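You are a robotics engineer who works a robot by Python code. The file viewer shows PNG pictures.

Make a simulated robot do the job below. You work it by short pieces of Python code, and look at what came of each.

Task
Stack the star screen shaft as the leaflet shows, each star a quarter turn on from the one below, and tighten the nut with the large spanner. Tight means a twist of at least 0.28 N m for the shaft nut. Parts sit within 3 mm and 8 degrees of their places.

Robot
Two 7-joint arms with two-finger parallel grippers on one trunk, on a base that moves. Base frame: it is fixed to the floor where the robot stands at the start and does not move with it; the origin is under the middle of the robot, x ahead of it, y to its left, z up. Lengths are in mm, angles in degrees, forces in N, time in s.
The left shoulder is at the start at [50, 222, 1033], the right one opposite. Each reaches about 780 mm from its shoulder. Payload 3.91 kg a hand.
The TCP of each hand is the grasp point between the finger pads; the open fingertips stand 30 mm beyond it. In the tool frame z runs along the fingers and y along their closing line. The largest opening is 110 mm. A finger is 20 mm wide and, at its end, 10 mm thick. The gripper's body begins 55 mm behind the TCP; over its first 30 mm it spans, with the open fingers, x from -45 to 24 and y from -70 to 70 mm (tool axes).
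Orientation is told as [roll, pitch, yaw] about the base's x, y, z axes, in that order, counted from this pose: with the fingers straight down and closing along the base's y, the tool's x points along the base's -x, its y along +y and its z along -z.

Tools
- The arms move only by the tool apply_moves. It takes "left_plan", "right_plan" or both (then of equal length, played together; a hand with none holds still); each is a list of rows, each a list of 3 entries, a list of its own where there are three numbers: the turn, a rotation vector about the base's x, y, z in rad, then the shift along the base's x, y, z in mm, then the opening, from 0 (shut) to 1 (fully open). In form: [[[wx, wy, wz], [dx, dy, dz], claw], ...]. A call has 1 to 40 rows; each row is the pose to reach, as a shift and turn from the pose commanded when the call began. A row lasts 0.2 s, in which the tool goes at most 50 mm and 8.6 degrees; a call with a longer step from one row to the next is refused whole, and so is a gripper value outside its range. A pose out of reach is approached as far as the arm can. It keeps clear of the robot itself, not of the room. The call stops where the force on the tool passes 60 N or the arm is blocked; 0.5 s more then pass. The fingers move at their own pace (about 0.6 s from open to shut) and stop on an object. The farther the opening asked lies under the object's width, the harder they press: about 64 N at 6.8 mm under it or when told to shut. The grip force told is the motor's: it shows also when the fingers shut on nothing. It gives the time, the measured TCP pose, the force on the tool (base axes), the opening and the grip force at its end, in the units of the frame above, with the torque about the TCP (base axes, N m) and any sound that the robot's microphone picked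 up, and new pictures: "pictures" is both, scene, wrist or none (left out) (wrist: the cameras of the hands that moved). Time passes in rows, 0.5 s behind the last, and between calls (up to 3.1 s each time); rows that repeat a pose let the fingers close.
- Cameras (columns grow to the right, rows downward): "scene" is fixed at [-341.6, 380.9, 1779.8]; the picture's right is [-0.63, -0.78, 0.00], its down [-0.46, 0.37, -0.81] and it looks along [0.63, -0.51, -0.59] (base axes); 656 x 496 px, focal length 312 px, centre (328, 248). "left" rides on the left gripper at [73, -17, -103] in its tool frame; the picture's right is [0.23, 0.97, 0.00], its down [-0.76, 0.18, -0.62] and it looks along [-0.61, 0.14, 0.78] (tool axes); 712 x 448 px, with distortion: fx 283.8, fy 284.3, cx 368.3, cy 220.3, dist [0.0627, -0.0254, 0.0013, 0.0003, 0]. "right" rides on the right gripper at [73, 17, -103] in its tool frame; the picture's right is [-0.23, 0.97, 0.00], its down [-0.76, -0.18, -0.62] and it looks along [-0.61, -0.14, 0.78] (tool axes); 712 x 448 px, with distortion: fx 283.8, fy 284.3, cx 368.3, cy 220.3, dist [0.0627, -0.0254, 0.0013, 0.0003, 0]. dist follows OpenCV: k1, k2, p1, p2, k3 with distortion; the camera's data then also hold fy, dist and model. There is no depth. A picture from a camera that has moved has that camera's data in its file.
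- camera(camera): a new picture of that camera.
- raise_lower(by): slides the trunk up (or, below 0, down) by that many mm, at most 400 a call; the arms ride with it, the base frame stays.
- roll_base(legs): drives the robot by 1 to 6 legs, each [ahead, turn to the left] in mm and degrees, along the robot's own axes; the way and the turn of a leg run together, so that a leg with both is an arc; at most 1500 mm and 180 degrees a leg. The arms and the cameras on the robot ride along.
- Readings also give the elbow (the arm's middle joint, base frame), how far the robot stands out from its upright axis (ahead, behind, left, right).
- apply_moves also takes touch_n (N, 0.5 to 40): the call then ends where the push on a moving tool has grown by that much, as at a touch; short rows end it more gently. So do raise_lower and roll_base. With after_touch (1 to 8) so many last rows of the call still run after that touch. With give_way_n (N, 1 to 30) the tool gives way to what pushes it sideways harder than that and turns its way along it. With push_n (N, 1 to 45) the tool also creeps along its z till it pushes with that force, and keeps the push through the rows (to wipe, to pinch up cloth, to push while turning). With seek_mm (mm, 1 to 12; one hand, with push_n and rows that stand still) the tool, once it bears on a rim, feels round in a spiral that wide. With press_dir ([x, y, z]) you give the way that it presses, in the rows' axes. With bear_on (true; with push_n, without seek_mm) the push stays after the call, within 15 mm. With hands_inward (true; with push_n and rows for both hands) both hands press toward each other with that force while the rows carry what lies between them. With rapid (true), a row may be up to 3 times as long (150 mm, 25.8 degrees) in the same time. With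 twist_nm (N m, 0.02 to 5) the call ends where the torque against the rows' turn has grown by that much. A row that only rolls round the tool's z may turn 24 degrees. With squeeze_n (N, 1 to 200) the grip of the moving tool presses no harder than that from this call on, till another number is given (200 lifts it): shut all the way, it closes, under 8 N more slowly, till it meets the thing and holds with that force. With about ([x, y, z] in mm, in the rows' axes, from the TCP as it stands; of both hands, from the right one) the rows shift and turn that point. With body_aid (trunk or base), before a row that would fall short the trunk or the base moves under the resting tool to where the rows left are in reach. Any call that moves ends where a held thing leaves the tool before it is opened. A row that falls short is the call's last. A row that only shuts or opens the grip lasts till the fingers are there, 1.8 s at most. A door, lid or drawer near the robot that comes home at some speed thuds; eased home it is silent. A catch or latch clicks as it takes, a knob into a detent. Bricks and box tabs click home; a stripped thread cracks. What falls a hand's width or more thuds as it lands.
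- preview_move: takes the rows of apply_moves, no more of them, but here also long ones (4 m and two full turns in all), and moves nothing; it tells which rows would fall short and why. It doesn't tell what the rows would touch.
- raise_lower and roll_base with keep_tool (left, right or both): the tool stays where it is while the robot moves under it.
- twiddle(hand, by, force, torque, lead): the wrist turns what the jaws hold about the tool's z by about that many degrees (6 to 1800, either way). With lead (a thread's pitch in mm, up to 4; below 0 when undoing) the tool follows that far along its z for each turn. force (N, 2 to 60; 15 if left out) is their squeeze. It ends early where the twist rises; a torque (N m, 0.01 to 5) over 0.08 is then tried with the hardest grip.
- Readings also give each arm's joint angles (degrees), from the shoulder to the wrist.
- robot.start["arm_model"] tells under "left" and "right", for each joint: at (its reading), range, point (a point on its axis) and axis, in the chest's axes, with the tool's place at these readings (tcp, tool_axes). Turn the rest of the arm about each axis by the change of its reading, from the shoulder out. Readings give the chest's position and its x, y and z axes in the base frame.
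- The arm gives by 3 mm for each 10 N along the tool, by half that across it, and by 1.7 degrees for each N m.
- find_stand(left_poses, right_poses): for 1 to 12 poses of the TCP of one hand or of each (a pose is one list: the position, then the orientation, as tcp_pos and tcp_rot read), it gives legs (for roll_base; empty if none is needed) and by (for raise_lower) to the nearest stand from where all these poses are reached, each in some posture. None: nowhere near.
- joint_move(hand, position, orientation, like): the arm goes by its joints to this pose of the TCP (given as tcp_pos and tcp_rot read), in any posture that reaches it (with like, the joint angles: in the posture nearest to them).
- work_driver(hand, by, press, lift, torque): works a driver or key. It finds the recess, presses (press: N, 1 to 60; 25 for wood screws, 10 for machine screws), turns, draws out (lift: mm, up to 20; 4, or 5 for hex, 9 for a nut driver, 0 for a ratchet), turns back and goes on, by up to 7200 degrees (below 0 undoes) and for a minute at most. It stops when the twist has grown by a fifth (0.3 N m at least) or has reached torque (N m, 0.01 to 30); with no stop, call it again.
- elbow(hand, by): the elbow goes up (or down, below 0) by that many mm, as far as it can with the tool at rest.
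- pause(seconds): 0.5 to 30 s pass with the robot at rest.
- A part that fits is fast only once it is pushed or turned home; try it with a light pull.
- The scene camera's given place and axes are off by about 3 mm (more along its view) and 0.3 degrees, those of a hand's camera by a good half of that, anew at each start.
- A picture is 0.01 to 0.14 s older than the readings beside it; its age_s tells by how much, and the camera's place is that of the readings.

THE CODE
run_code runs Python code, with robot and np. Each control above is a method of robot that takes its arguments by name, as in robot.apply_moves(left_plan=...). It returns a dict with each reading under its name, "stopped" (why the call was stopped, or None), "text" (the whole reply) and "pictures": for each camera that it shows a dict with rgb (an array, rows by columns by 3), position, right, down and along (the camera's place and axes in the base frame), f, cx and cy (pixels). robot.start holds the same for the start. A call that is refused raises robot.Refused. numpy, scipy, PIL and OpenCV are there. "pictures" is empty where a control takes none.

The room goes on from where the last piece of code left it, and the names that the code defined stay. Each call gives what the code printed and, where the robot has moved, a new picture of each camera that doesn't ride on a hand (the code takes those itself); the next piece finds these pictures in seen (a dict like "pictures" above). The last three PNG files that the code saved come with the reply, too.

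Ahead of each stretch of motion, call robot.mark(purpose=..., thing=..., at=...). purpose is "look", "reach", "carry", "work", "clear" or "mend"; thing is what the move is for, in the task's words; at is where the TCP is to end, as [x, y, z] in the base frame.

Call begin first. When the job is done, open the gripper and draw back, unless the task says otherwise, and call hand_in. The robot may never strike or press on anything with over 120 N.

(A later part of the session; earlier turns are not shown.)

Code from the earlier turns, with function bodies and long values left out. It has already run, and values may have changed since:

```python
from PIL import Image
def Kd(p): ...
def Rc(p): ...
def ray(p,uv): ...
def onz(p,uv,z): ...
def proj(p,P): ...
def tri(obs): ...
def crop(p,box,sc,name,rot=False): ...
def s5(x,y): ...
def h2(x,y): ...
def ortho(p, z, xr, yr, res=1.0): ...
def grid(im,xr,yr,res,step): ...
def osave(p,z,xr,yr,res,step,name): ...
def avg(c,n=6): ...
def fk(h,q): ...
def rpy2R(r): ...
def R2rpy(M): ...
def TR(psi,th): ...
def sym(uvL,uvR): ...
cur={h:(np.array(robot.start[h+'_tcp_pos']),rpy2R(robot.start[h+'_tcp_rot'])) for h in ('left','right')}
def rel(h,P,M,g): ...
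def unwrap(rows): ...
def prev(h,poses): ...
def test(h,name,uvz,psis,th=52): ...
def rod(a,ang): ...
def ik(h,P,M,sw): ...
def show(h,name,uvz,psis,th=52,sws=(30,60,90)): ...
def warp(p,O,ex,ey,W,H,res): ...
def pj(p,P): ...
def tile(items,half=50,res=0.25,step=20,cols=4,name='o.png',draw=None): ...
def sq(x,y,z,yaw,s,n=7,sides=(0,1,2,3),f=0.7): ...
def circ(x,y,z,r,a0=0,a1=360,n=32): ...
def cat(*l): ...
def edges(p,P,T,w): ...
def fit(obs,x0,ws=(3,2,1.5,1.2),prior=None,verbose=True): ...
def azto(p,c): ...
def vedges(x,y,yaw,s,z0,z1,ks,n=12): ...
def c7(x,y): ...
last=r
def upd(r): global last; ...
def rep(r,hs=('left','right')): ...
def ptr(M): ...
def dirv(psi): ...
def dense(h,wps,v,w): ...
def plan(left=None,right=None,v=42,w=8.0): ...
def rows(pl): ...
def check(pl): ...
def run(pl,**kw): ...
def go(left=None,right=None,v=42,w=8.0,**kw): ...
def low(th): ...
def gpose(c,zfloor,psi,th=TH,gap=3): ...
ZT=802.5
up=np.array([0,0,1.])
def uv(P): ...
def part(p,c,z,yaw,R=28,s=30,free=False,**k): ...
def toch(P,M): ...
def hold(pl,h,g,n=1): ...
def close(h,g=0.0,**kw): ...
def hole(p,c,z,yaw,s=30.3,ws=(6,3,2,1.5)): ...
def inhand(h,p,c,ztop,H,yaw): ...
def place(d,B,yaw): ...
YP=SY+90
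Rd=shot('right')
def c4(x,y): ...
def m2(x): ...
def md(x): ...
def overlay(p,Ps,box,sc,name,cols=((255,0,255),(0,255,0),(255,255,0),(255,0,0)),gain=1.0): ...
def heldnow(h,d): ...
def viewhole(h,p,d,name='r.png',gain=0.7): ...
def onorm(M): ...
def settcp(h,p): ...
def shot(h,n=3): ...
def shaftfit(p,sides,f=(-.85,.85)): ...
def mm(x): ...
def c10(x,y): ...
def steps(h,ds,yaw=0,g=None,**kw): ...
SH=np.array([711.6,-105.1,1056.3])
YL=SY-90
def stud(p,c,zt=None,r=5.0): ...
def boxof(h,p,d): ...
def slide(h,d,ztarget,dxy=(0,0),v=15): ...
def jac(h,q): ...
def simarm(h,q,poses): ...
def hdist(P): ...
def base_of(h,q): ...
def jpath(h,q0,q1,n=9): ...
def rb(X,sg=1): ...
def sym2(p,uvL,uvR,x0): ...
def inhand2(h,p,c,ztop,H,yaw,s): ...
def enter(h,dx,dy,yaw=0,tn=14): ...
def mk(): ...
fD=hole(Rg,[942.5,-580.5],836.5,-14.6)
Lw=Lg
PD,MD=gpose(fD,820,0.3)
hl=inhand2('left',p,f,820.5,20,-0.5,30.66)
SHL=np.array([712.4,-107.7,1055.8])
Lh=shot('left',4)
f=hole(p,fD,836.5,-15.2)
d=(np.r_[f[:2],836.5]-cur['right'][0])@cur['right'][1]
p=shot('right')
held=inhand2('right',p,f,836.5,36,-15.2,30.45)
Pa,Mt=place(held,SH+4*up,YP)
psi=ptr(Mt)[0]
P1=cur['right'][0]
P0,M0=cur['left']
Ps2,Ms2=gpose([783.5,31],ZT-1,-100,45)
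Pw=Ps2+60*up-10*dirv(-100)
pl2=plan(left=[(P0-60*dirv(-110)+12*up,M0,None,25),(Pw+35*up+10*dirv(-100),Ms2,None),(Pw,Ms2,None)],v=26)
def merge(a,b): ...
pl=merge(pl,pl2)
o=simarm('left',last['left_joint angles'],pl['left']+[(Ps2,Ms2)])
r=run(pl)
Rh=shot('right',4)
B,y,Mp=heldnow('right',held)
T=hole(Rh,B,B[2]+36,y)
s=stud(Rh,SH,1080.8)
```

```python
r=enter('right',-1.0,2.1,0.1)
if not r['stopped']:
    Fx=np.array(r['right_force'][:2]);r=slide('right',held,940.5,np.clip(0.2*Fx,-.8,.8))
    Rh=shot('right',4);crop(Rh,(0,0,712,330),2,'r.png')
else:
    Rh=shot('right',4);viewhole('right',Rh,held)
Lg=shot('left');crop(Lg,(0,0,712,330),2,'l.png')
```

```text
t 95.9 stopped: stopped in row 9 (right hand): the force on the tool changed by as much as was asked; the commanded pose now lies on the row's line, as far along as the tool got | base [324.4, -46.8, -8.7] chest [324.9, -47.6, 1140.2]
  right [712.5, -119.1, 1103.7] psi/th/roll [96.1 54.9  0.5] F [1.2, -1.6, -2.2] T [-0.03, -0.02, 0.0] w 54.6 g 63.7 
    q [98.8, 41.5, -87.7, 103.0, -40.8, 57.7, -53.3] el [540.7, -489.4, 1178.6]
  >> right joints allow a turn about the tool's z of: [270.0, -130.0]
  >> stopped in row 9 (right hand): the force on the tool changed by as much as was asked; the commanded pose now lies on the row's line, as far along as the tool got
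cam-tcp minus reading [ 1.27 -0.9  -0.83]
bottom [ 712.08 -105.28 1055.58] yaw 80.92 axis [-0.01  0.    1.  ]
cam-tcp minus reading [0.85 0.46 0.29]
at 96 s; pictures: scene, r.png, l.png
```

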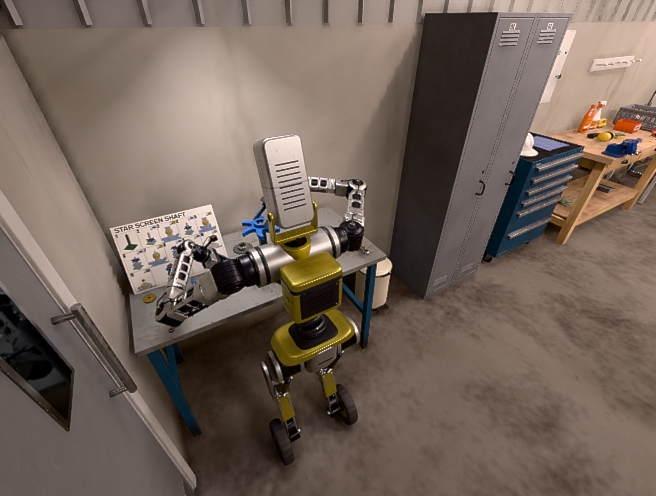

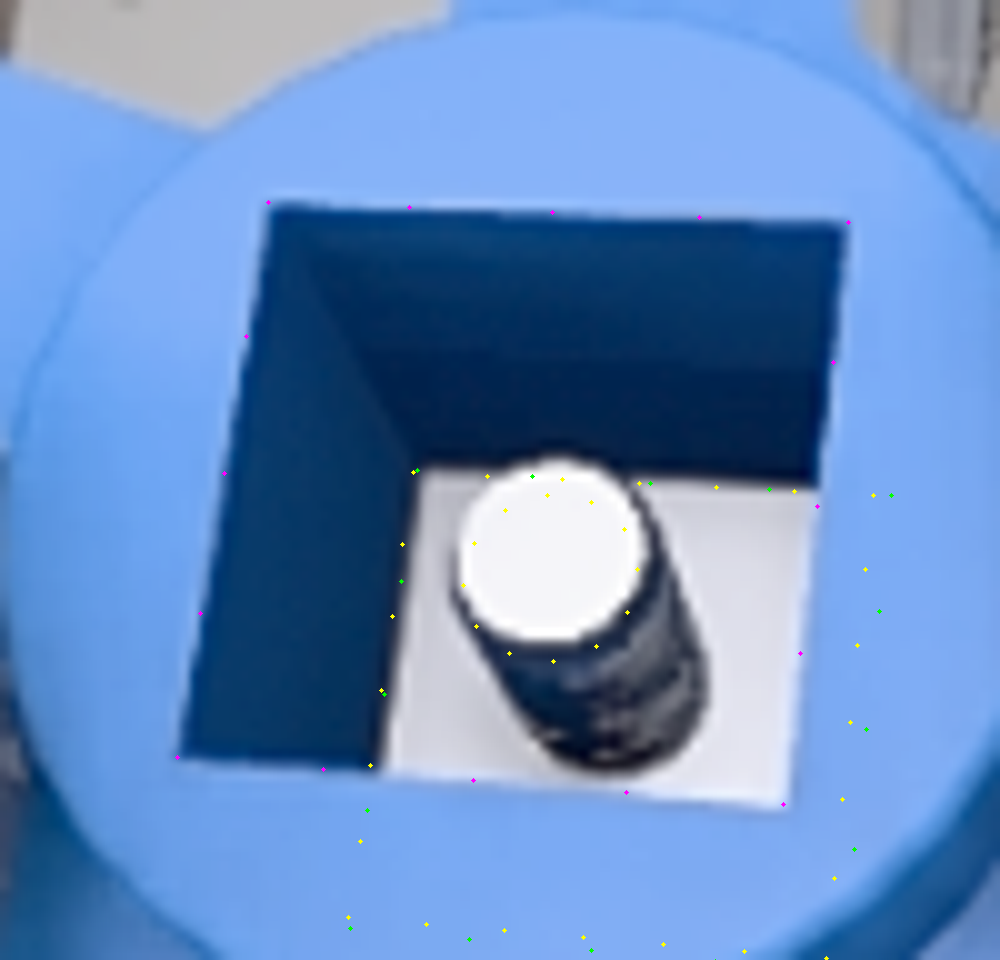

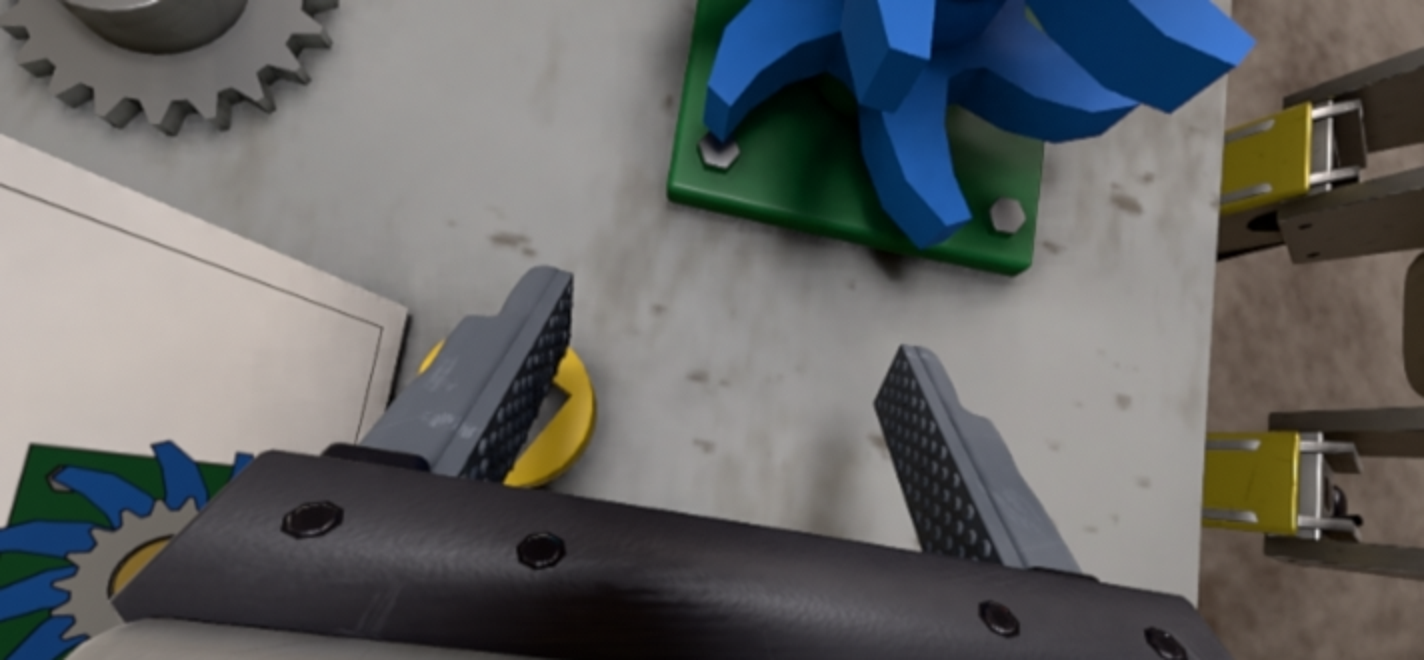

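```python
print('now L',onz(Lg,h2(505,410),820.5),'now R',onz(Rh,h2(985,310),820.5))
print('Lw',onz(Lw,h2(1420,360),812),'Rd',onz(Rd,c4(817,458),820.5))
xr=(600,1000);yr=(-250,350)
ims=[grid(ortho(p,820.5,xr,yr,0.8),xr,yr,0.8,50) for p in (Rd,Lw,Rh,Lg)]
Image.fromarray(np.vstack([np.hstack(ims[:2]),np.hstack(ims[2:])])).save('o.png')
B,y,Mp=heldnow('right',held);T=hole(Rh,B,B[2]+36,y);s=stud(Rh,SH,B[2]+24.3);print(s[:2]-T[:2])
```

```text
now L [851.19  39.56 820.5 ] now R [849.15  40.88 820.5 ]
Lw [787.84  62.76 812.  ] Rd [784.19  31.34 820.5 ]
[ 711.9  -105.2    80.99   30.42] rms 0.13 n 50/52
[ 711.77 -103.95    5.16] rms 0.17 n 28/28
[-0.13  1.25]
at 96 s; pictures: o.png
```

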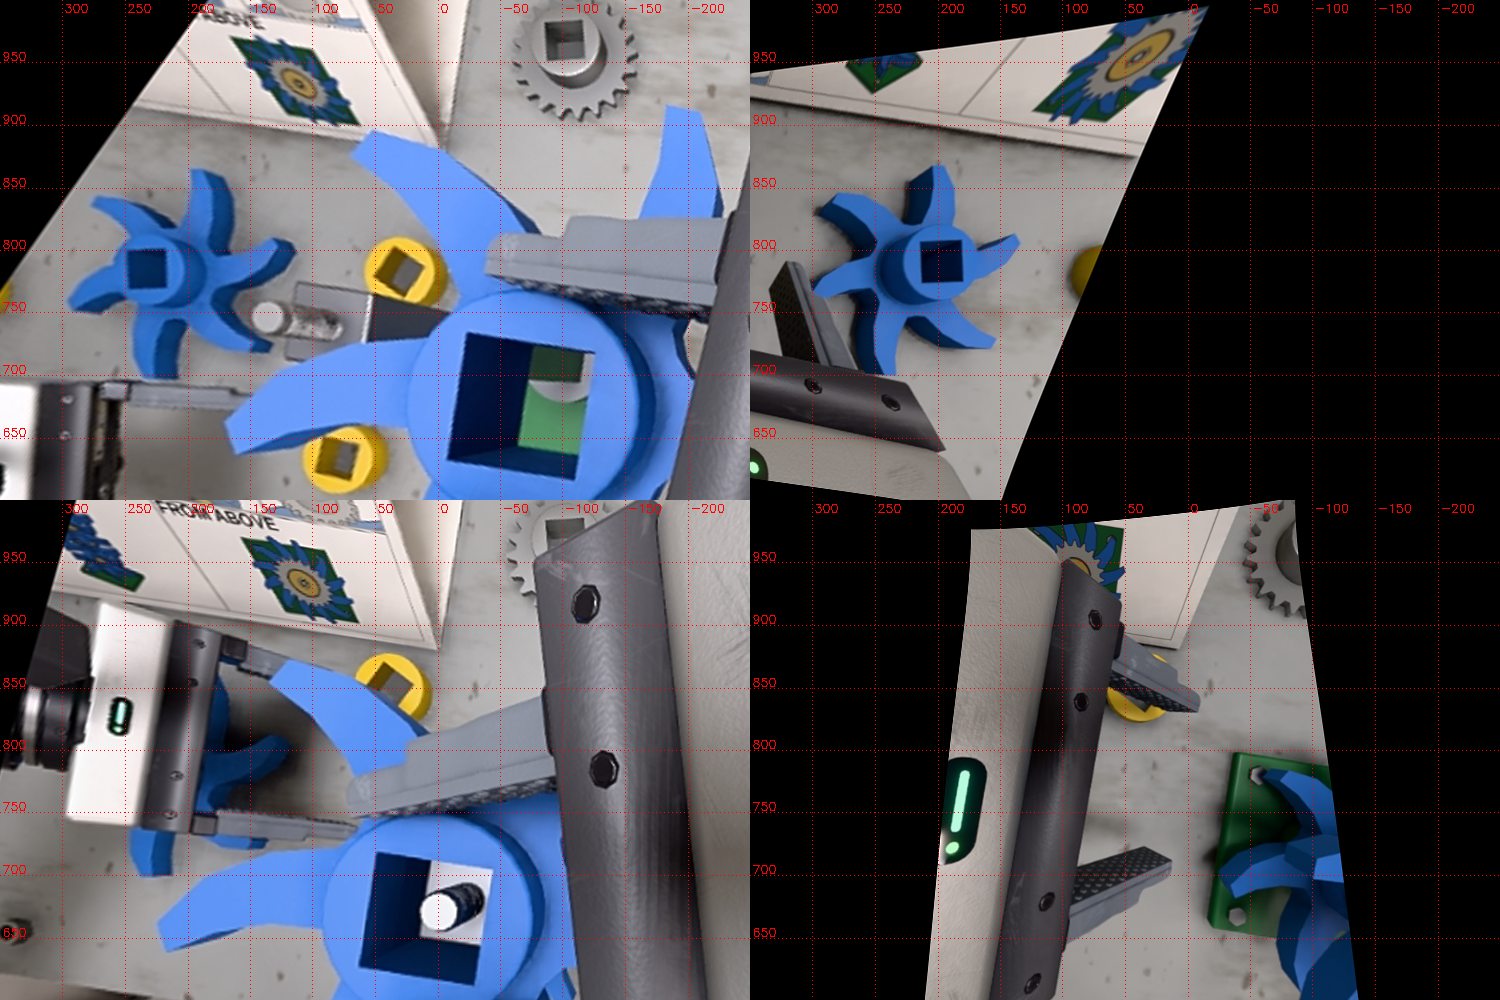

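```python
r=steps('right',[(-0.4,0.7,0.3)]+[(-0.4,0.7,-z) for z in (0.7,2,3.5,5.5,8,11,15,20,25,30,35)],touch_n=14)
if not r['stopped']:
    Fx=np.array(r['right_force'][:2]);r=slide('right',held,940.5,np.clip(0.2*Fx,-.8,.8))
    Rh=shot('right',4);crop(Rh,(0,0,712,330),2,'r.png')
else:
    Rh=shot('right',4);viewhole('right',Rh,held)
```

```text
t 98.8 stopped: None | base [324.4, -46.8, -8.7] chest [325.1, -48.2, 1139.8]
  right [713.5, -120.1, 1071.3] psi/th/roll [96.2 55.1  0.6] F [1.9, -5.0, 3.0] T [-0.11, -0.02, 0.08] w 54.6 g 64.0 
    q [95.0, 41.9, -88.9, 104.2, -43.2, 55.2, -55.5] el [539.7, -494.3, 1162.0]
  >> right joints allow a turn about the tool's z of: [280.0, -130.0]
t 100.7 stopped: None | base [324.4, -46.8, -8.7] chest [325.1, -48.2, 1141.3]
  right [712.9, -119.5, 997.0] psi/th/roll [96.  55.1  0.7] F [3.5, -3.3, 2.5] T [-0.08, -0.07, 0.07] w 54.6 g 63.8 
    q [86.9, 42.0, -93.1, 104.4, -47.3, 49.4, -62.3] el [541.9, -492.5, 1130.1]
  >> right joints allow a turn about the tool's z of: [290.0, -120.0]
t 102.2 stopped: stopped in row 5 (right hand): the force on the tool changed by as much as was asked; the commanded pose now lies on the row's line, as far along as the tool got | base [324.4, -46.8, -8.7] chest [325.2, -48.0, 1141.2]
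  right [713.2, -119.8, 990.8] psi/th/roll [96.1 55.1  0.4] F [2.2, -1.7, -0.7] T [-0.01, -0.01, -0.01] w 54.6 g 63.8 
    q [86.1, 41.9, -93.1, 104.1, -47.5, 49.3, -62.7] el [542.8, -493.0, 1124.9]
  >> right joints allow a turn about the tool's z of: [290.0, -120.0]
  >> stopped in row 5 (right hand): the force on the tool changed by as much as was asked; the commanded pose now lies on the row's line, as far along as the tool got
bottom (array([ 711.43, -104.97,  943.55]), np.float64(81.0097161116836))
cam-tcp minus reading [-1.23 -0.78 -0.5 ]
at 102 s; pictures: scene, r.png
```

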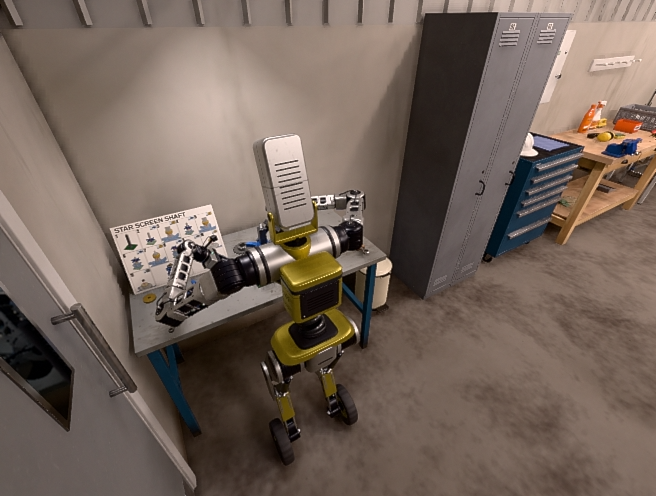

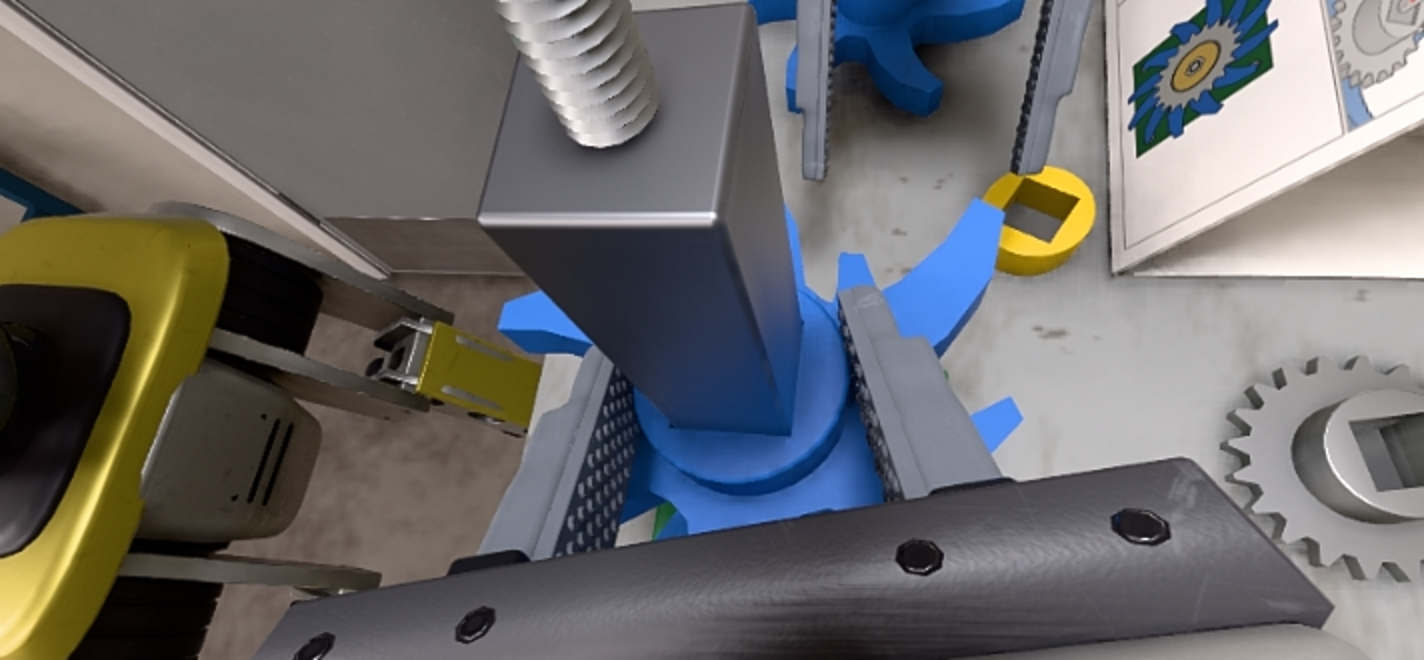

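```python
c=onz(Rh,h2(1038,208),821);a,b_=onz(Rh,h2(1028,177),821),onz(Rh,h2(1079,198),821);yw=np.degrees(np.arctan2(*(b_-a)[1::-1]));print(c,yw)
f2=hole(Rh,c,821,yw,ws=(4,2,1.5))
print('leaflet edge',onz(Rh,h2(1112,273),802),onz(Rh,h2(1100,10),802),'foot',onz(Rh,h2(1420,280),802),onz(Lg,h2(410,315),802))
xr=(700,1050);yr=(-200,250)
Image.fromarray(grid(ortho(Rh,803,xr,yr,0.5),xr,yr,0.5,50)).save('o.png')
for ps in (-25,-30,-35,-40):
  for th in (35,45):
    FO=10;P,M=gpose(f2,ZT-1,ps,th);FO=14
    tp=plan(left=[(P+60*up-10*dirv(ps),M,None),(P,M,None)])
    o=simarm('left',last['left_joint angles'],tp['left']);print(ps,th,o[-1][0].round(0),uv(o[-1][1]))
```

```text
[848.61  40.42 821.  ] -38.62746824397428
[847.96  39.52 -37.23  30.47] rms 0.09 n 48/52
leaflet edge [885.54   7.27 802.  ] [910.48 185.03 802.  ] foot [1015.52  -15.67  802.  ] [887.68   3.58 802.  ]
-25 35 [  25.   33.  -35.  109. -152.   76.   25.] [501. 379. 917.]
-25 45 [  15.   31.  -29.  112. -160.   66.   22.] [464. 370. 895.]
-30 35 [  25.   35.  -35.  109. -148.   74.   20.] [500. 385. 921.]
-30 45 [  15.   33.  -28.  112. -154.   63.   17.] [464. 379. 900.]
-35 35 [  25.   36.  -34.  108. -143.   72.   14.] [500. 391. 925.]
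-35 45 [  16.   35.  -28.  110. -148.   61.   10.] [466. 387. 906.]
-40 35 [  26.   37.  -34.  107. -138.   70.    8.] [501. 396. 929.]
-40 45 [  17.   36.  -28.  109. -142.   59.    4.] [468. 394. 912.]
at 102 s; pictures: o.png
```

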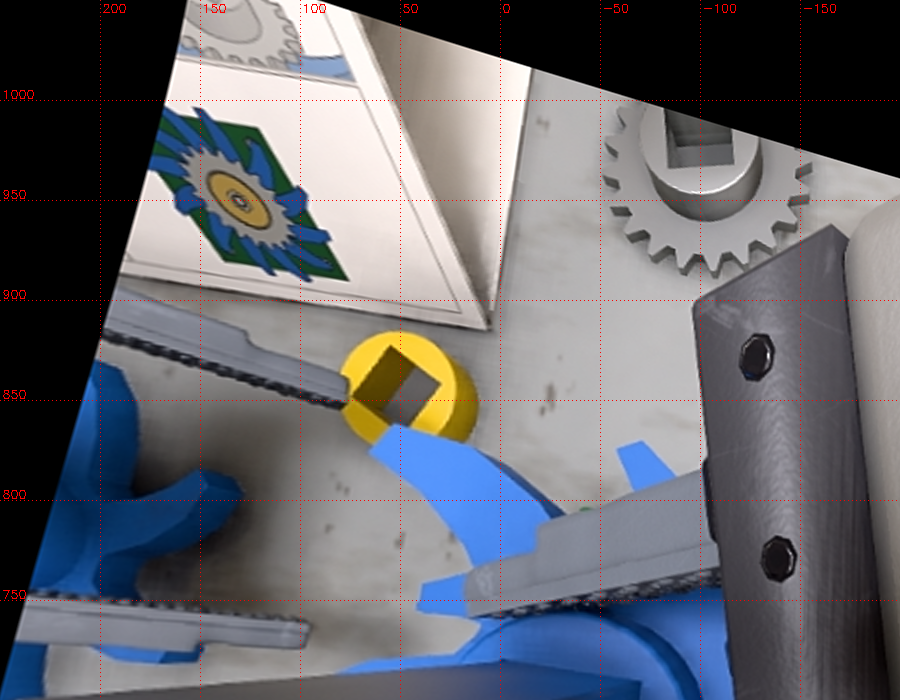

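```python
P0,M0=cur['right']
robot.mark(purpose='clear',thing='third star',at=(P0-60*dirv(96)+20*up).round().tolist())
r=close('right',0.75)
P0,M0=cur['right']
FO=10;Ps2,Ms2=gpose([849,39.5],ZT-1,-35,45);FO=14
PK,MK=gpose([963.5,-105],810,45,52)
robot.mark(purpose='reach',thing='third spacer',at=Ps2.round().tolist())
pl=plan(right=[(P0-60*dirv(96)+15*up,M0,None,25),([830,-200,995],TR(72,54),None),([915,-150,945],TR(52,52),None),(PK+55*up-10*dirv(45),MK,None)],left=[(Ps2+55*up-22*dirv(-35),Ms2,0.68)],v=34)
for a,(P,M,g) in zip(simarm('right',last['right_joint angles'],pl['right']),pl['right']):
    c=np.array([P+M@np.array(b) for b in [(-45,-70,-55),(-45,-70,-95),(24,-70,-55),(-10,-52,30),(-10,-62,0)]])
    print(P.round(0),np.hypot(*(c-SH)[:,:2].T).round(0),c[:,2].round(0),'wrist',np.hypot(*(a[2]-SH)[:2]).round(0),a[0].round(0))
check(pl)
```

```text
t 102.8 stopped: None | base [324.4, -46.7, -8.7] chest [324.9, -47.9, 1141.3]
  right [711.8, -119.4, 990.1] psi/th/roll [96.6 55.2  0.4] F [0.9, -0.5, -0.2] T [0.04, 0.01, 0.0] w 82.5 g 0.0 
    q [86.0, 41.7, -92.9, 104.0, -47.3, 49.7, -63.1] el [544.4, -490.8, 1123.2]
  >> left_mean force: [-0.1, -0.12, -0.09]
  >> right_mean force: [1.0, -0.75, -0.39]
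  >> right joints allow a turn about the tool's z of: [290.0, -120.0]
[ 712. -132.  994.] [121. 149.  93.  55.  72.] [ 988. 1011. 1044.  968.  985.] wrist 183.0 [ 86.  44. -92. 104. -46.  51. -64.]
[ 713. -154. 1000.] [141. 170. 110.  63.  86.] [ 994. 1017. 1051.  975.  992.] wrist 205.0 [ 86.  47. -91. 104. -45.  55. -67.]
[ 717. -175. 1005.] [159. 189. 125.  75. 100.] [ 999. 1022. 1055.  979.  996.] wrist 226.0 [ 86.  49. -90. 102. -43.  58. -69.]
[ 729. -186. 1005.] [162. 193. 125.  72.  99.] [ 999. 1022. 1055.  979.  996.] wrist 237.0 [ 87.  50. -91. 102. -44.  55. -66.]
[ 763. -194. 1002.] [154. 187. 115.  65.  89.] [ 997. 1020. 1053.  977.  994.] wrist 245.0 [ 87.  49. -92.  98. -46.  52. -63.]
[ 804. -199.  998.] [148. 179. 110.  79.  91.] [ 994. 1017. 1050.  973.  990.] wrist 251.0 [ 88.  45. -93.  91. -47.  49. -59.]
[ 838. -199.  993.] [142. 170. 111. 102. 103.] [ 989. 1013. 1045.  968.  985.] wrist 250.0 [ 89.  42. -95.  87. -49.  44. -55.]
[ 866. -188.  982.] [131. 153. 112. 124. 114.] [ 979. 1003. 1034.  956.  974.] wrist 237.0 [ 89.  38. -97.  83. -52.  39. -48.]
[ 892. -169.  965.] [121. 132. 118. 147. 130.] [ 963.  987. 1018.  939.  957.] wrist 217.0 [  90.   32. -102.   79.  -56.   32.  -40.]
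[ 914. -150.  946.] [119. 119. 132. 172. 151.] [944. 969. 998. 919. 938.] wrist 198.0 [  91.   26. -107.   75.  -60.   25.  -31.]
[ 932. -136.  923.] [127. 118. 149. 194. 170.] [921. 946. 975. 896. 915.] wrist 188.0 [  89.   20. -110.   69.  -61.   21.  -27.]
[ 942. -127.  904.] [133. 119. 160. 207. 182.] [903. 927. 957. 878. 896.] wrist 181.0 [  88.   17. -112.   65.  -62.   18.  -24.]
[ 947. -122.  894.] [136. 120. 166. 213. 188.] [893. 917. 947. 868. 886.] wrist 178.0 [  87.   15. -113.   63.  -62.   16.  -23.]
13 rows: every row is in reach
at 103 s; pictures: scene
```

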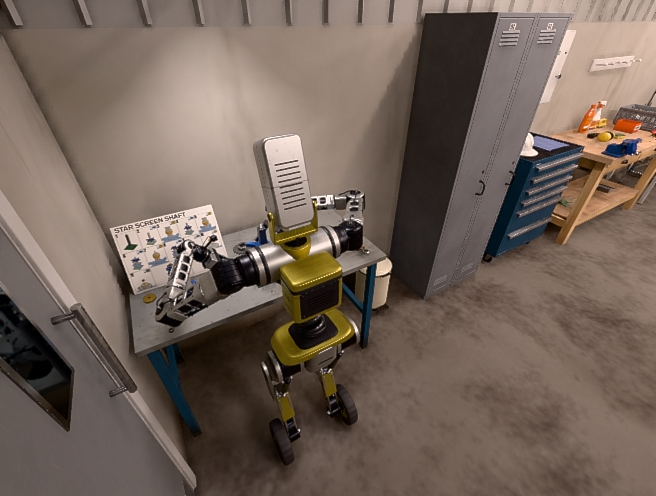

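```python
pl=plan(right=[(P0-62*dirv(96)+20*up,M0,None,25),([835,-210,1005],TR(74,54),None),([922,-152,950],TR(54,52),None),(PK+55*up-8*dirv(45),MK,None)],left=[(Ps2+55*up-22*dirv(-35),Ms2,0.68)],v=34)
assert check(pl);r=run(pl)
Lg=shot('left');Rg=shot('right')
f2=part(Lg,[849.5,40],820.5,-37.2)
crop(Lg,(0,0,712,330),2,'l.png');crop(Rg,(0,0,712,330),2,'r.png')
```

```text
14 rows: every row is in reach
t 106.0 stopped: None | base [324.4, -46.8, -8.7] chest [325.5, -48.4, 1138.6]
  left [823.7, 58.9, 889.6] psi/th/roll [-34.8  45.3  -0. ] F [-0.6, -0.2, -0.5] T [0.01, 0.01, 0.0] w 76.5 g 0.0 
    q [18.1, 39.8, -24.5, 120.3, -143.1, 69.3, 14.5] el [527.0, 330.4, 923.1]
  right [948.0, -121.6, 894.2] psi/th/roll [44.8 52.   0. ] F [0.2, 0.1, 1.4] T [0.01, 0.02, -0.01] w 82.5 g 0.1 
    q [87.1, 14.2, -112.9, 62.4, -62.4, 16.9, -22.2] el [618.4, -374.7, 1114.7]
  >> left joints allow a turn about the tool's z of: [270.0, -130.0]
  >> right joints allow a turn about the tool's z of: [270.0, -150.0]
cam-tcp minus reading [-0.83 -1.16 -0.89]
cam-tcp minus reading [-0.34  0.1  -0.44]
[851.25  37.87  27.68 -37.39  30.35] rms 0.11 n 84/84
at 106 s; pictures: scene, l.png, r.png
```

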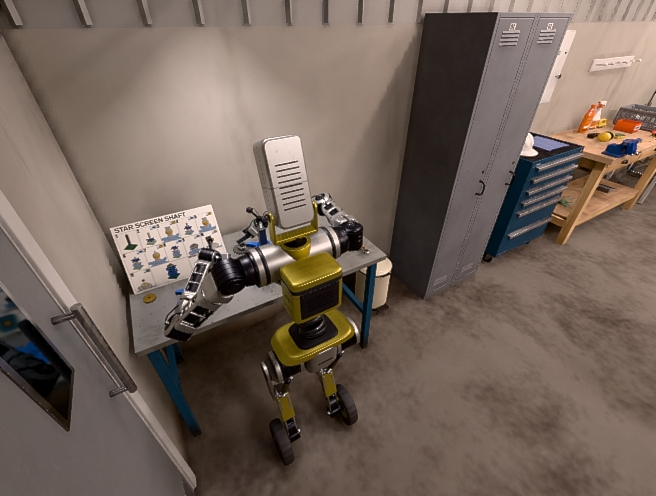

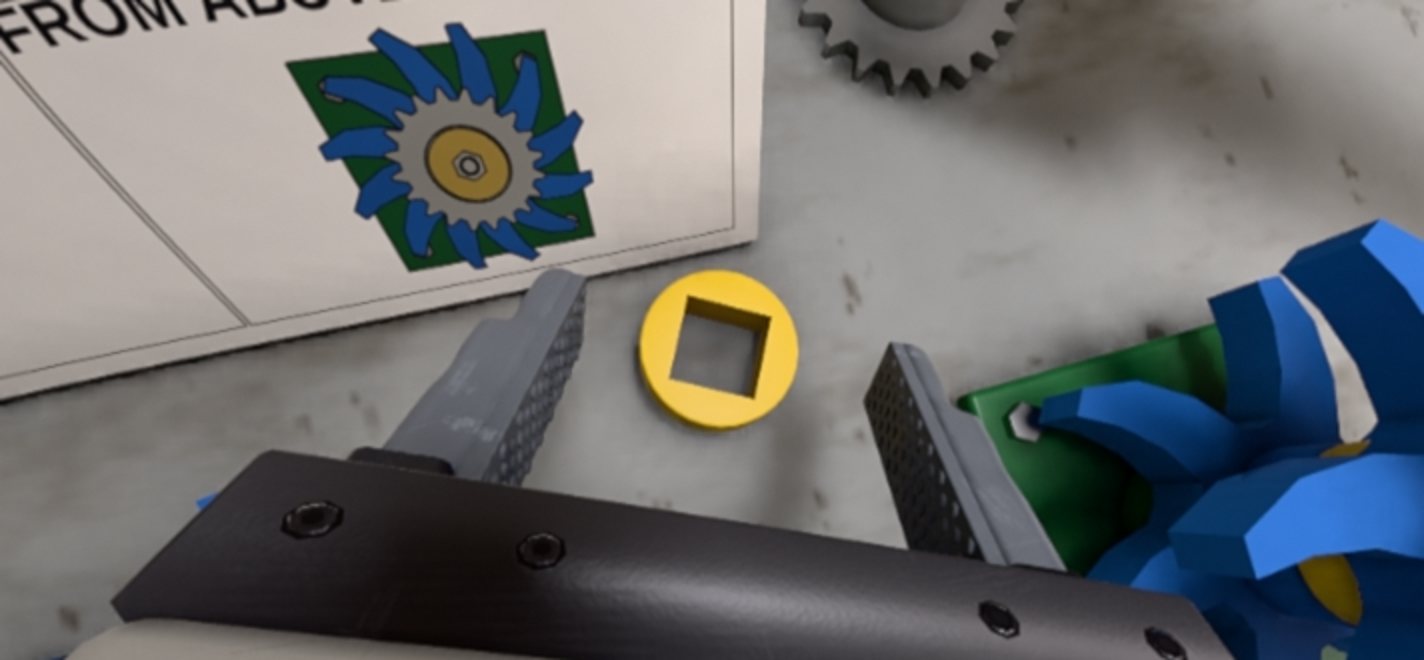

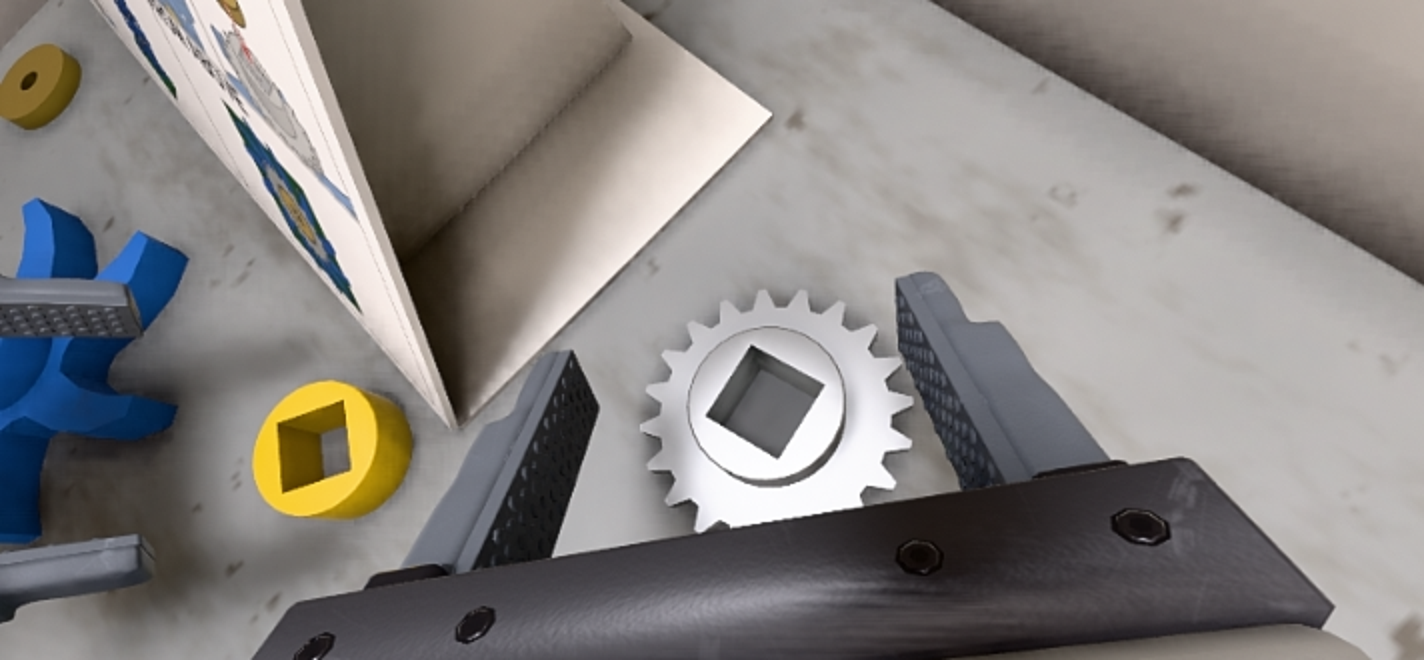

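```python
FO=10;Ps2,Ms2=gpose(f2,ZT-1,-35,45);FO=14;Ps2[2]=cur['left'][0][2]-56.5
r=go(left=[(Ps2+20*up-5*dirv(-35),Ms2,None),(Ps2,Ms2,None)],v=16)
p=shot('left');f=part(p,f2,820.5,-37.4);d=(np.r_[f[:2],820.5]-cur['left'][0])@cur['left'][1];print(d)
assert abs(d[1])<3
r=close('left')
p=shot('left');hl=inhand2('left',p,f,820.5,20,-37.4,30.66)
Pa,Mt=place(hl,SHL+4*up,YL);psi=ptr(Mt)[0];print(psi)
P0=cur['left'][0]
robot.mark(purpose='carry',thing='third spacer',at=place(hl,[SHL[0],SHL[1],978],YL)[0].round().tolist())
pl=plan(left=[(P0+45*up-5*dirv(-9),None,None,25),([810,35,1010],TR(-62,45),None),(Pa+42*up-40*dirv(-125),Mt,None),(Pa+30*up,Mt,None,20),(Pa,Mt,None,14)],v=42)
o=simarm('left',last['left_joint angles'],pl['left']);print(min(hdist(a[1]) for a in o),max(uv(a[1])[1] for a in o),o[-1][0])
assert check(pl) and min(hdist(a[1]) for a in o)>100;r=run(pl)
Lh=shot('left',4);viewhole('left',Lh,hl,'l.png')
B,y,Mp=heldnow('left',hl);T=hole(Lh,B,B[2]+20,y);s=stud(Lh,SHL,1079.8,5.25);print(s[:2]-T[:2])
```

```text
6 rows: every row is in reach
t 107.5 stopped: None | base [324.4, -46.8, -8.7] chest [325.5, -48.3, 1138.6]
  left [843.1, 45.1, 832.7] psi/th/roll [-35.1  45.3  -0. ] F [-0.2, 0.3, 0.1] T [0.01, 0.0, 0.02] w 76.5 g 0.1 
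    q [17.1, 35.2, -28.6, 109.7, -147.6, 60.5, 10.8] el [521.9, 310.4, 905.4]
  >> left joints allow a turn about the tool's z of: [260.0, -120.0]
cam-tcp minus reading [-0.32 -0.55 -1.16]
[850.98  38.71  27.65 -37.37  30.47] rms 0.12 n 84/84
[-0.76  0.09 14.92]
t 108.6 stopped: None | base [324.4, -46.8, -8.7] chest [325.5, -48.3, 1138.6]
  left [843.5, 44.8, 833.2] psi/th/roll [-34.9  44.8  -0.1] F [0.5, 0.7, 0.0] T [-0.02, 0.01, -0.02] w 53.4 g 60.3 
    q [17.6, 35.0, -28.8, 109.5, -147.5, 61.1, 10.8] el [523.7, 309.6, 908.8]
  >> left_mean force: [-0.05, -0.04, 0.29]
  >> right_mean force: [-0.01, -0.27, 0.18]
  >> left joints allow a turn about the tool's z of: [260.0, -120.0]
cam-tcp minus reading [ 0.61 -0.73 -1.98]
[853.    39.56 -37.3   30.38] rms 0.08 n 52/52
ztop 819.2708626817565
[853.15  39.29 -37.29  30.66] rms 0.08 n 52/52
bottom in tool [-15.36  -1.29  29.8 ] dyaw -2.3396265993739647
-96.51037340062602
255.266527378738 420.0 [ 60.39  22.18 -34.17 113.76 -93.15  94.57 -11.  ]
16 rows: every row is in reach
t 112.3 stopped: None | base [324.4, -46.8, -8.7] chest [324.8, -46.8, 1140.5]
  left [711.1, -97.5, 1092.8] psi/th/roll [-96.5  45.    0. ] F [0.1, 0.2, -0.7] T [-0.01, 0.02, -0.01] w 53.4 g 60.5 
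    q [61.8, 24.4, -36.8, 113.7, -91.7, 91.5, -11.2] el [672.7, 234.1, 1027.7]
  >> left joints allow a turn about the tool's z of: [160.0, -180.0]
cam-tcp minus reading [ 0.35  0.42 -1.07]
bottom [ 711.58 -107.35 1059.79] yaw -98.87 axis [-0.  0.  1.]
[ 711.61 -107.25  -98.79   30.69] rms 0.15 n 51/52
[ 711.78 -106.9     5.14] rms 0.12 n 28/28
[0.17 0.35]
at 112 s; pictures: scene, l.png
```

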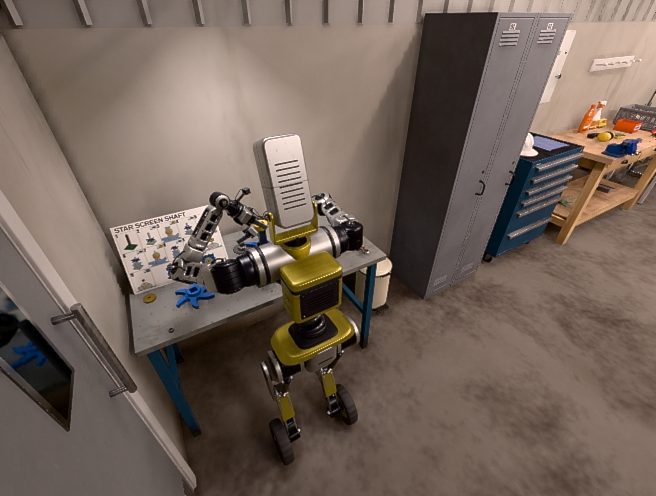

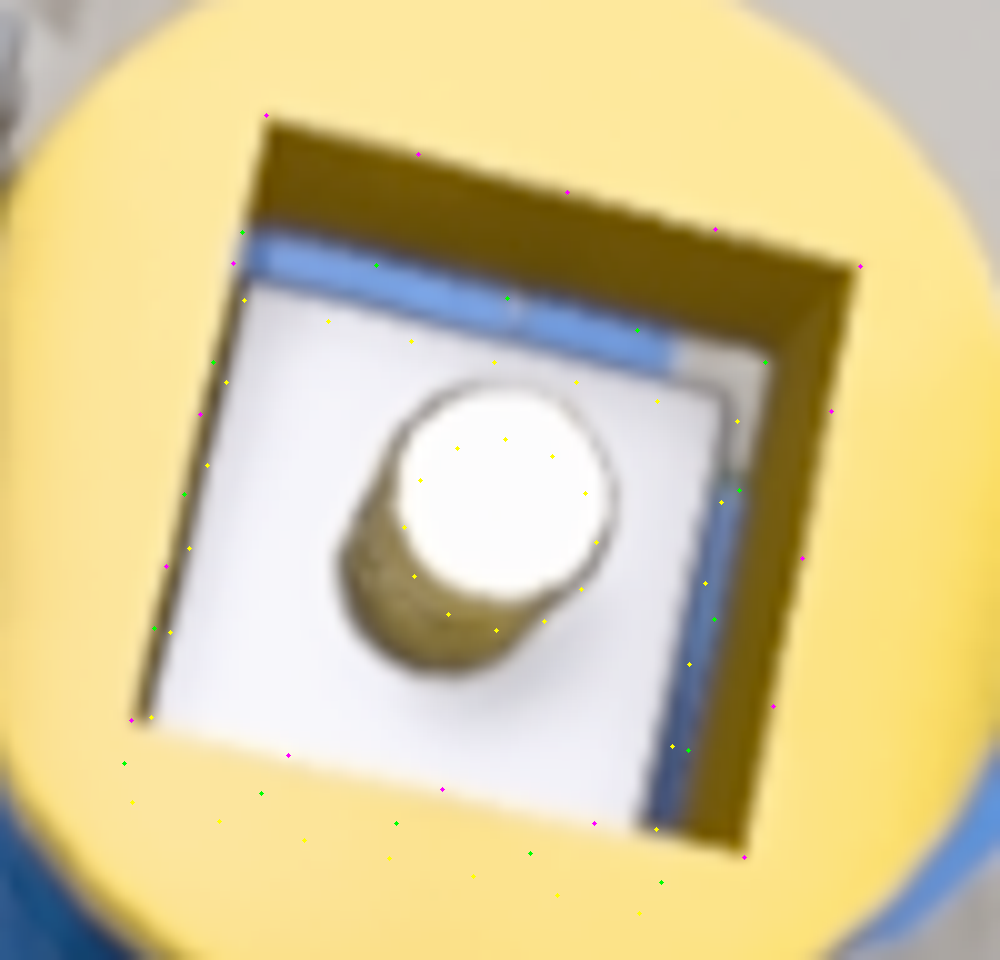

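```python
r=enter('left',0.45,0.4,0)
if not r['stopped']:
    Fx=np.array(r['left_force'][:2]);r=slide('left',hl,977.5,np.clip(0.2*Fx,-.8,.8))
    Lh=shot('left',4);crop(Lh,(0,0,712,330),2,'l.png')
else:
    Lh=shot('left',4);viewhole('left',Lh,hl,'l.png')
```

```text
t 115.4 stopped: None | base [324.4, -46.8, -8.7] chest [324.7, -47.0, 1140.5]
  left [713.0, -96.5, 1054.6] psi/th/roll [-96.6  45.    0. ] F [-0.9, -1.9, -0.2] T [-0.09, 0.02, 0.0] w 53.4 g 60.4 
    q [56.2, 26.5, -38.4, 115.4, -94.6, 88.3, -14.7] el [659.1, 244.7, 1003.7]
  >> left joints allow a turn about the tool's z of: [150.0, -190.0]
t 116.6 stopped: None | base [324.4, -46.8, -8.7] chest [325.0, -46.9, 1140.5]
  left [712.4, -95.1, 1018.2] psi/th/roll [-96.7  45.   -0.1] F [2.4, -1.2, 0.3] T [-0.02, -0.05, -0.07] w 53.4 g 60.8 
    q [50.9, 28.2, -40.2, 116.4, -97.8, 84.7, -18.1] el [641.5, 255.1, 983.7]
  >> left joints allow a turn about the tool's z of: [150.0, -200.0]
t 118.6 stopped: stopped in row 7 (left hand): the force on the tool changed by as much as was asked; the commanded pose now lies on the row's line, as far along as the tool got | base [324.4, -46.8, -8.7] chest [324.8, -46.8, 1140.4]
  left [711.6, -95.4, 1010.9] psi/th/roll [-96.6  44.8   0.1] F [0.7, 0.1, 1.8] T [-0.01, -0.02, 0.0] w 53.4 g 60.6 
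    q [50.1, 28.4, -40.7, 116.3, -98.4, 84.1, -18.7] el [643.6, 257.4, 980.8]
  >> left joints allow a turn about the tool's z of: [150.0, -200.0]
  >> stopped in row 7 (left hand): the force on the tool changed by as much as was asked; the commanded pose now lies on the row's line, as far along as the tool got
bottom (array([ 711.68, -105.58,  978.93]), np.float64(-98.91020975552378))
cam-tcp minus reading [ 1.    0.14 -0.95]
at 119 s; pictures: scene, l.png
```

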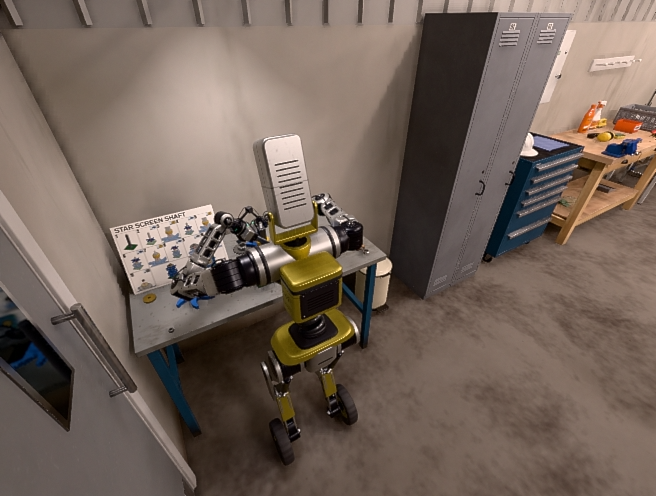

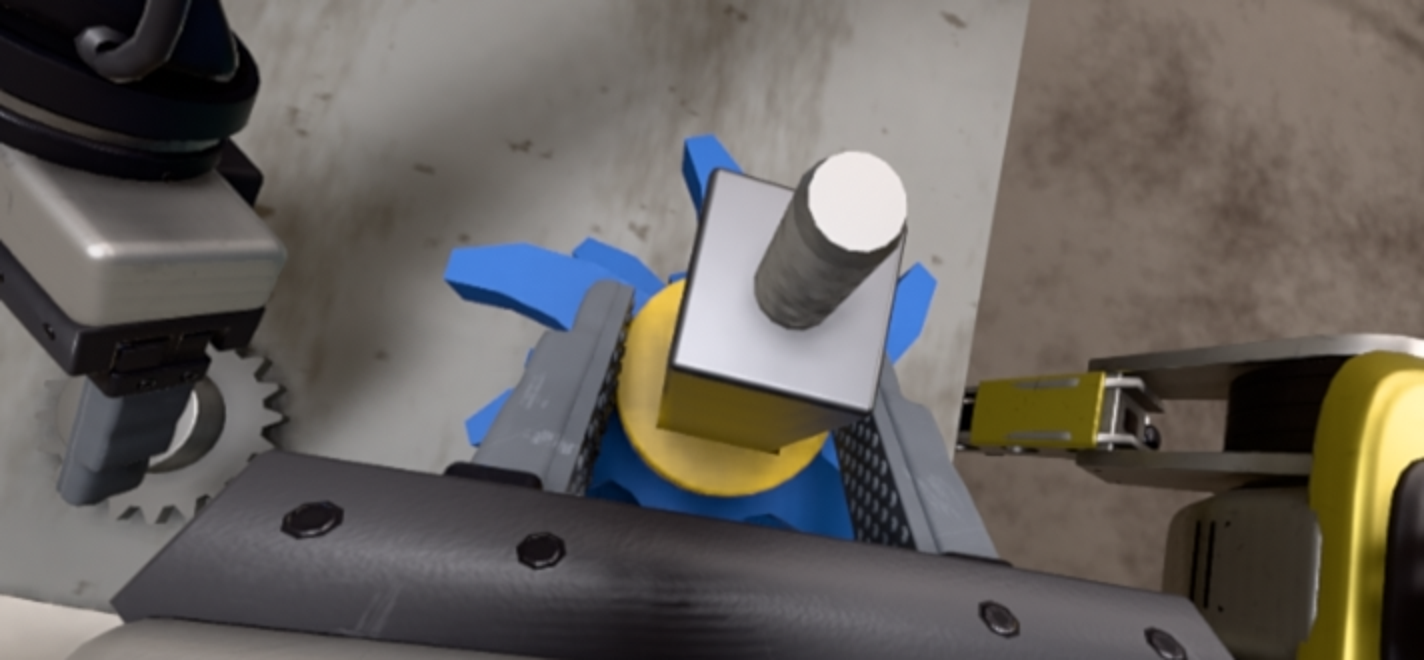

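```python
P0,M0=cur['left']
robot.mark(purpose='clear',thing='third spacer',at=(P0-60*dirv(-97)+20*up).round().tolist())
r=close('left',0.75)
P0,M0=cur['left']
PA,MA=gpose([783,215],820,-20,52)
pl=plan(left=[(P0-60*dirv(-97)+15*up,M0,None,25),([745,75,985],TR(-65,49),None),(PA+55*up-10*dirv(-20),MA,None)],v=38)
o=simarm('left',last['left_joint angles'],pl['left']+[(PA,MA)]);print(min(hdist(a[1]) for a in o),max(uv(a[1])[1] for a in o),o[-1][0],uv(o[-1][1]),max(a[0][3] for a in o))
robot.mark(purpose='reach',thing='fourth star',at=PA.round().tolist())
assert check(pl) and min(hdist(a[1]) for a in o)>100;r=run(pl)
Lg=shot('left');fA=hole(Lg,[783,215],837,2);crop(Lg,(0,0,712,330),2,'l.png')
```

```text
t 119.2 stopped: None | base [324.4, -46.8, -8.7] chest [324.8, -46.7, 1140.5]
  left [711.9, -96.9, 1010.3] psi/th/roll [-96.6  44.8   0.1] F [-0.1, -0.1, 0.3] T [0.0, 0.0, -0.01] w 82.5 g 0.1 
    q [50.1, 28.3, -40.8, 116.4, -98.6, 84.1, -18.5] el [641.6, 258.2, 980.3]
  >> left_mean force: [0.05, -0.49, 0.54]
  >> right_mean force: [-0.18, -0.14, 0.06]
  >> left joints allow a turn about the tool's z of: [150.0, -200.0]
100.64790112068906 496.0 [ -26.57   42.89   12.51  126.37 -141.34   46.48    7.09] [301. 432. 939.] 135.06832640381649
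14 rows: every row is in reach
t 122.5 stopped: None | base [324.4, -46.8, -8.7] chest [324.9, -46.8, 1140.4]
  left [759.4, 224.5, 903.7] psi/th/roll [-19.7  52.   -0.2] F [-0.8, 0.1, -0.4] T [-0.04, 0.01, -0.02] w 82.5 g 0.0 
    q [-29.3, 46.9, 21.4, 134.0, -136.0, 53.3, 10.7] el [365.3, 396.1, 960.1]
  >> left joints allow a turn about the tool's z of: [220.0, -160.0]
cam-tcp minus reading [-0.69 -0.78 -1.26]
[784.45 215.86   2.31  30.17] rms 0.09 n 52/52
at 122 s; pictures: scene, l.png
```

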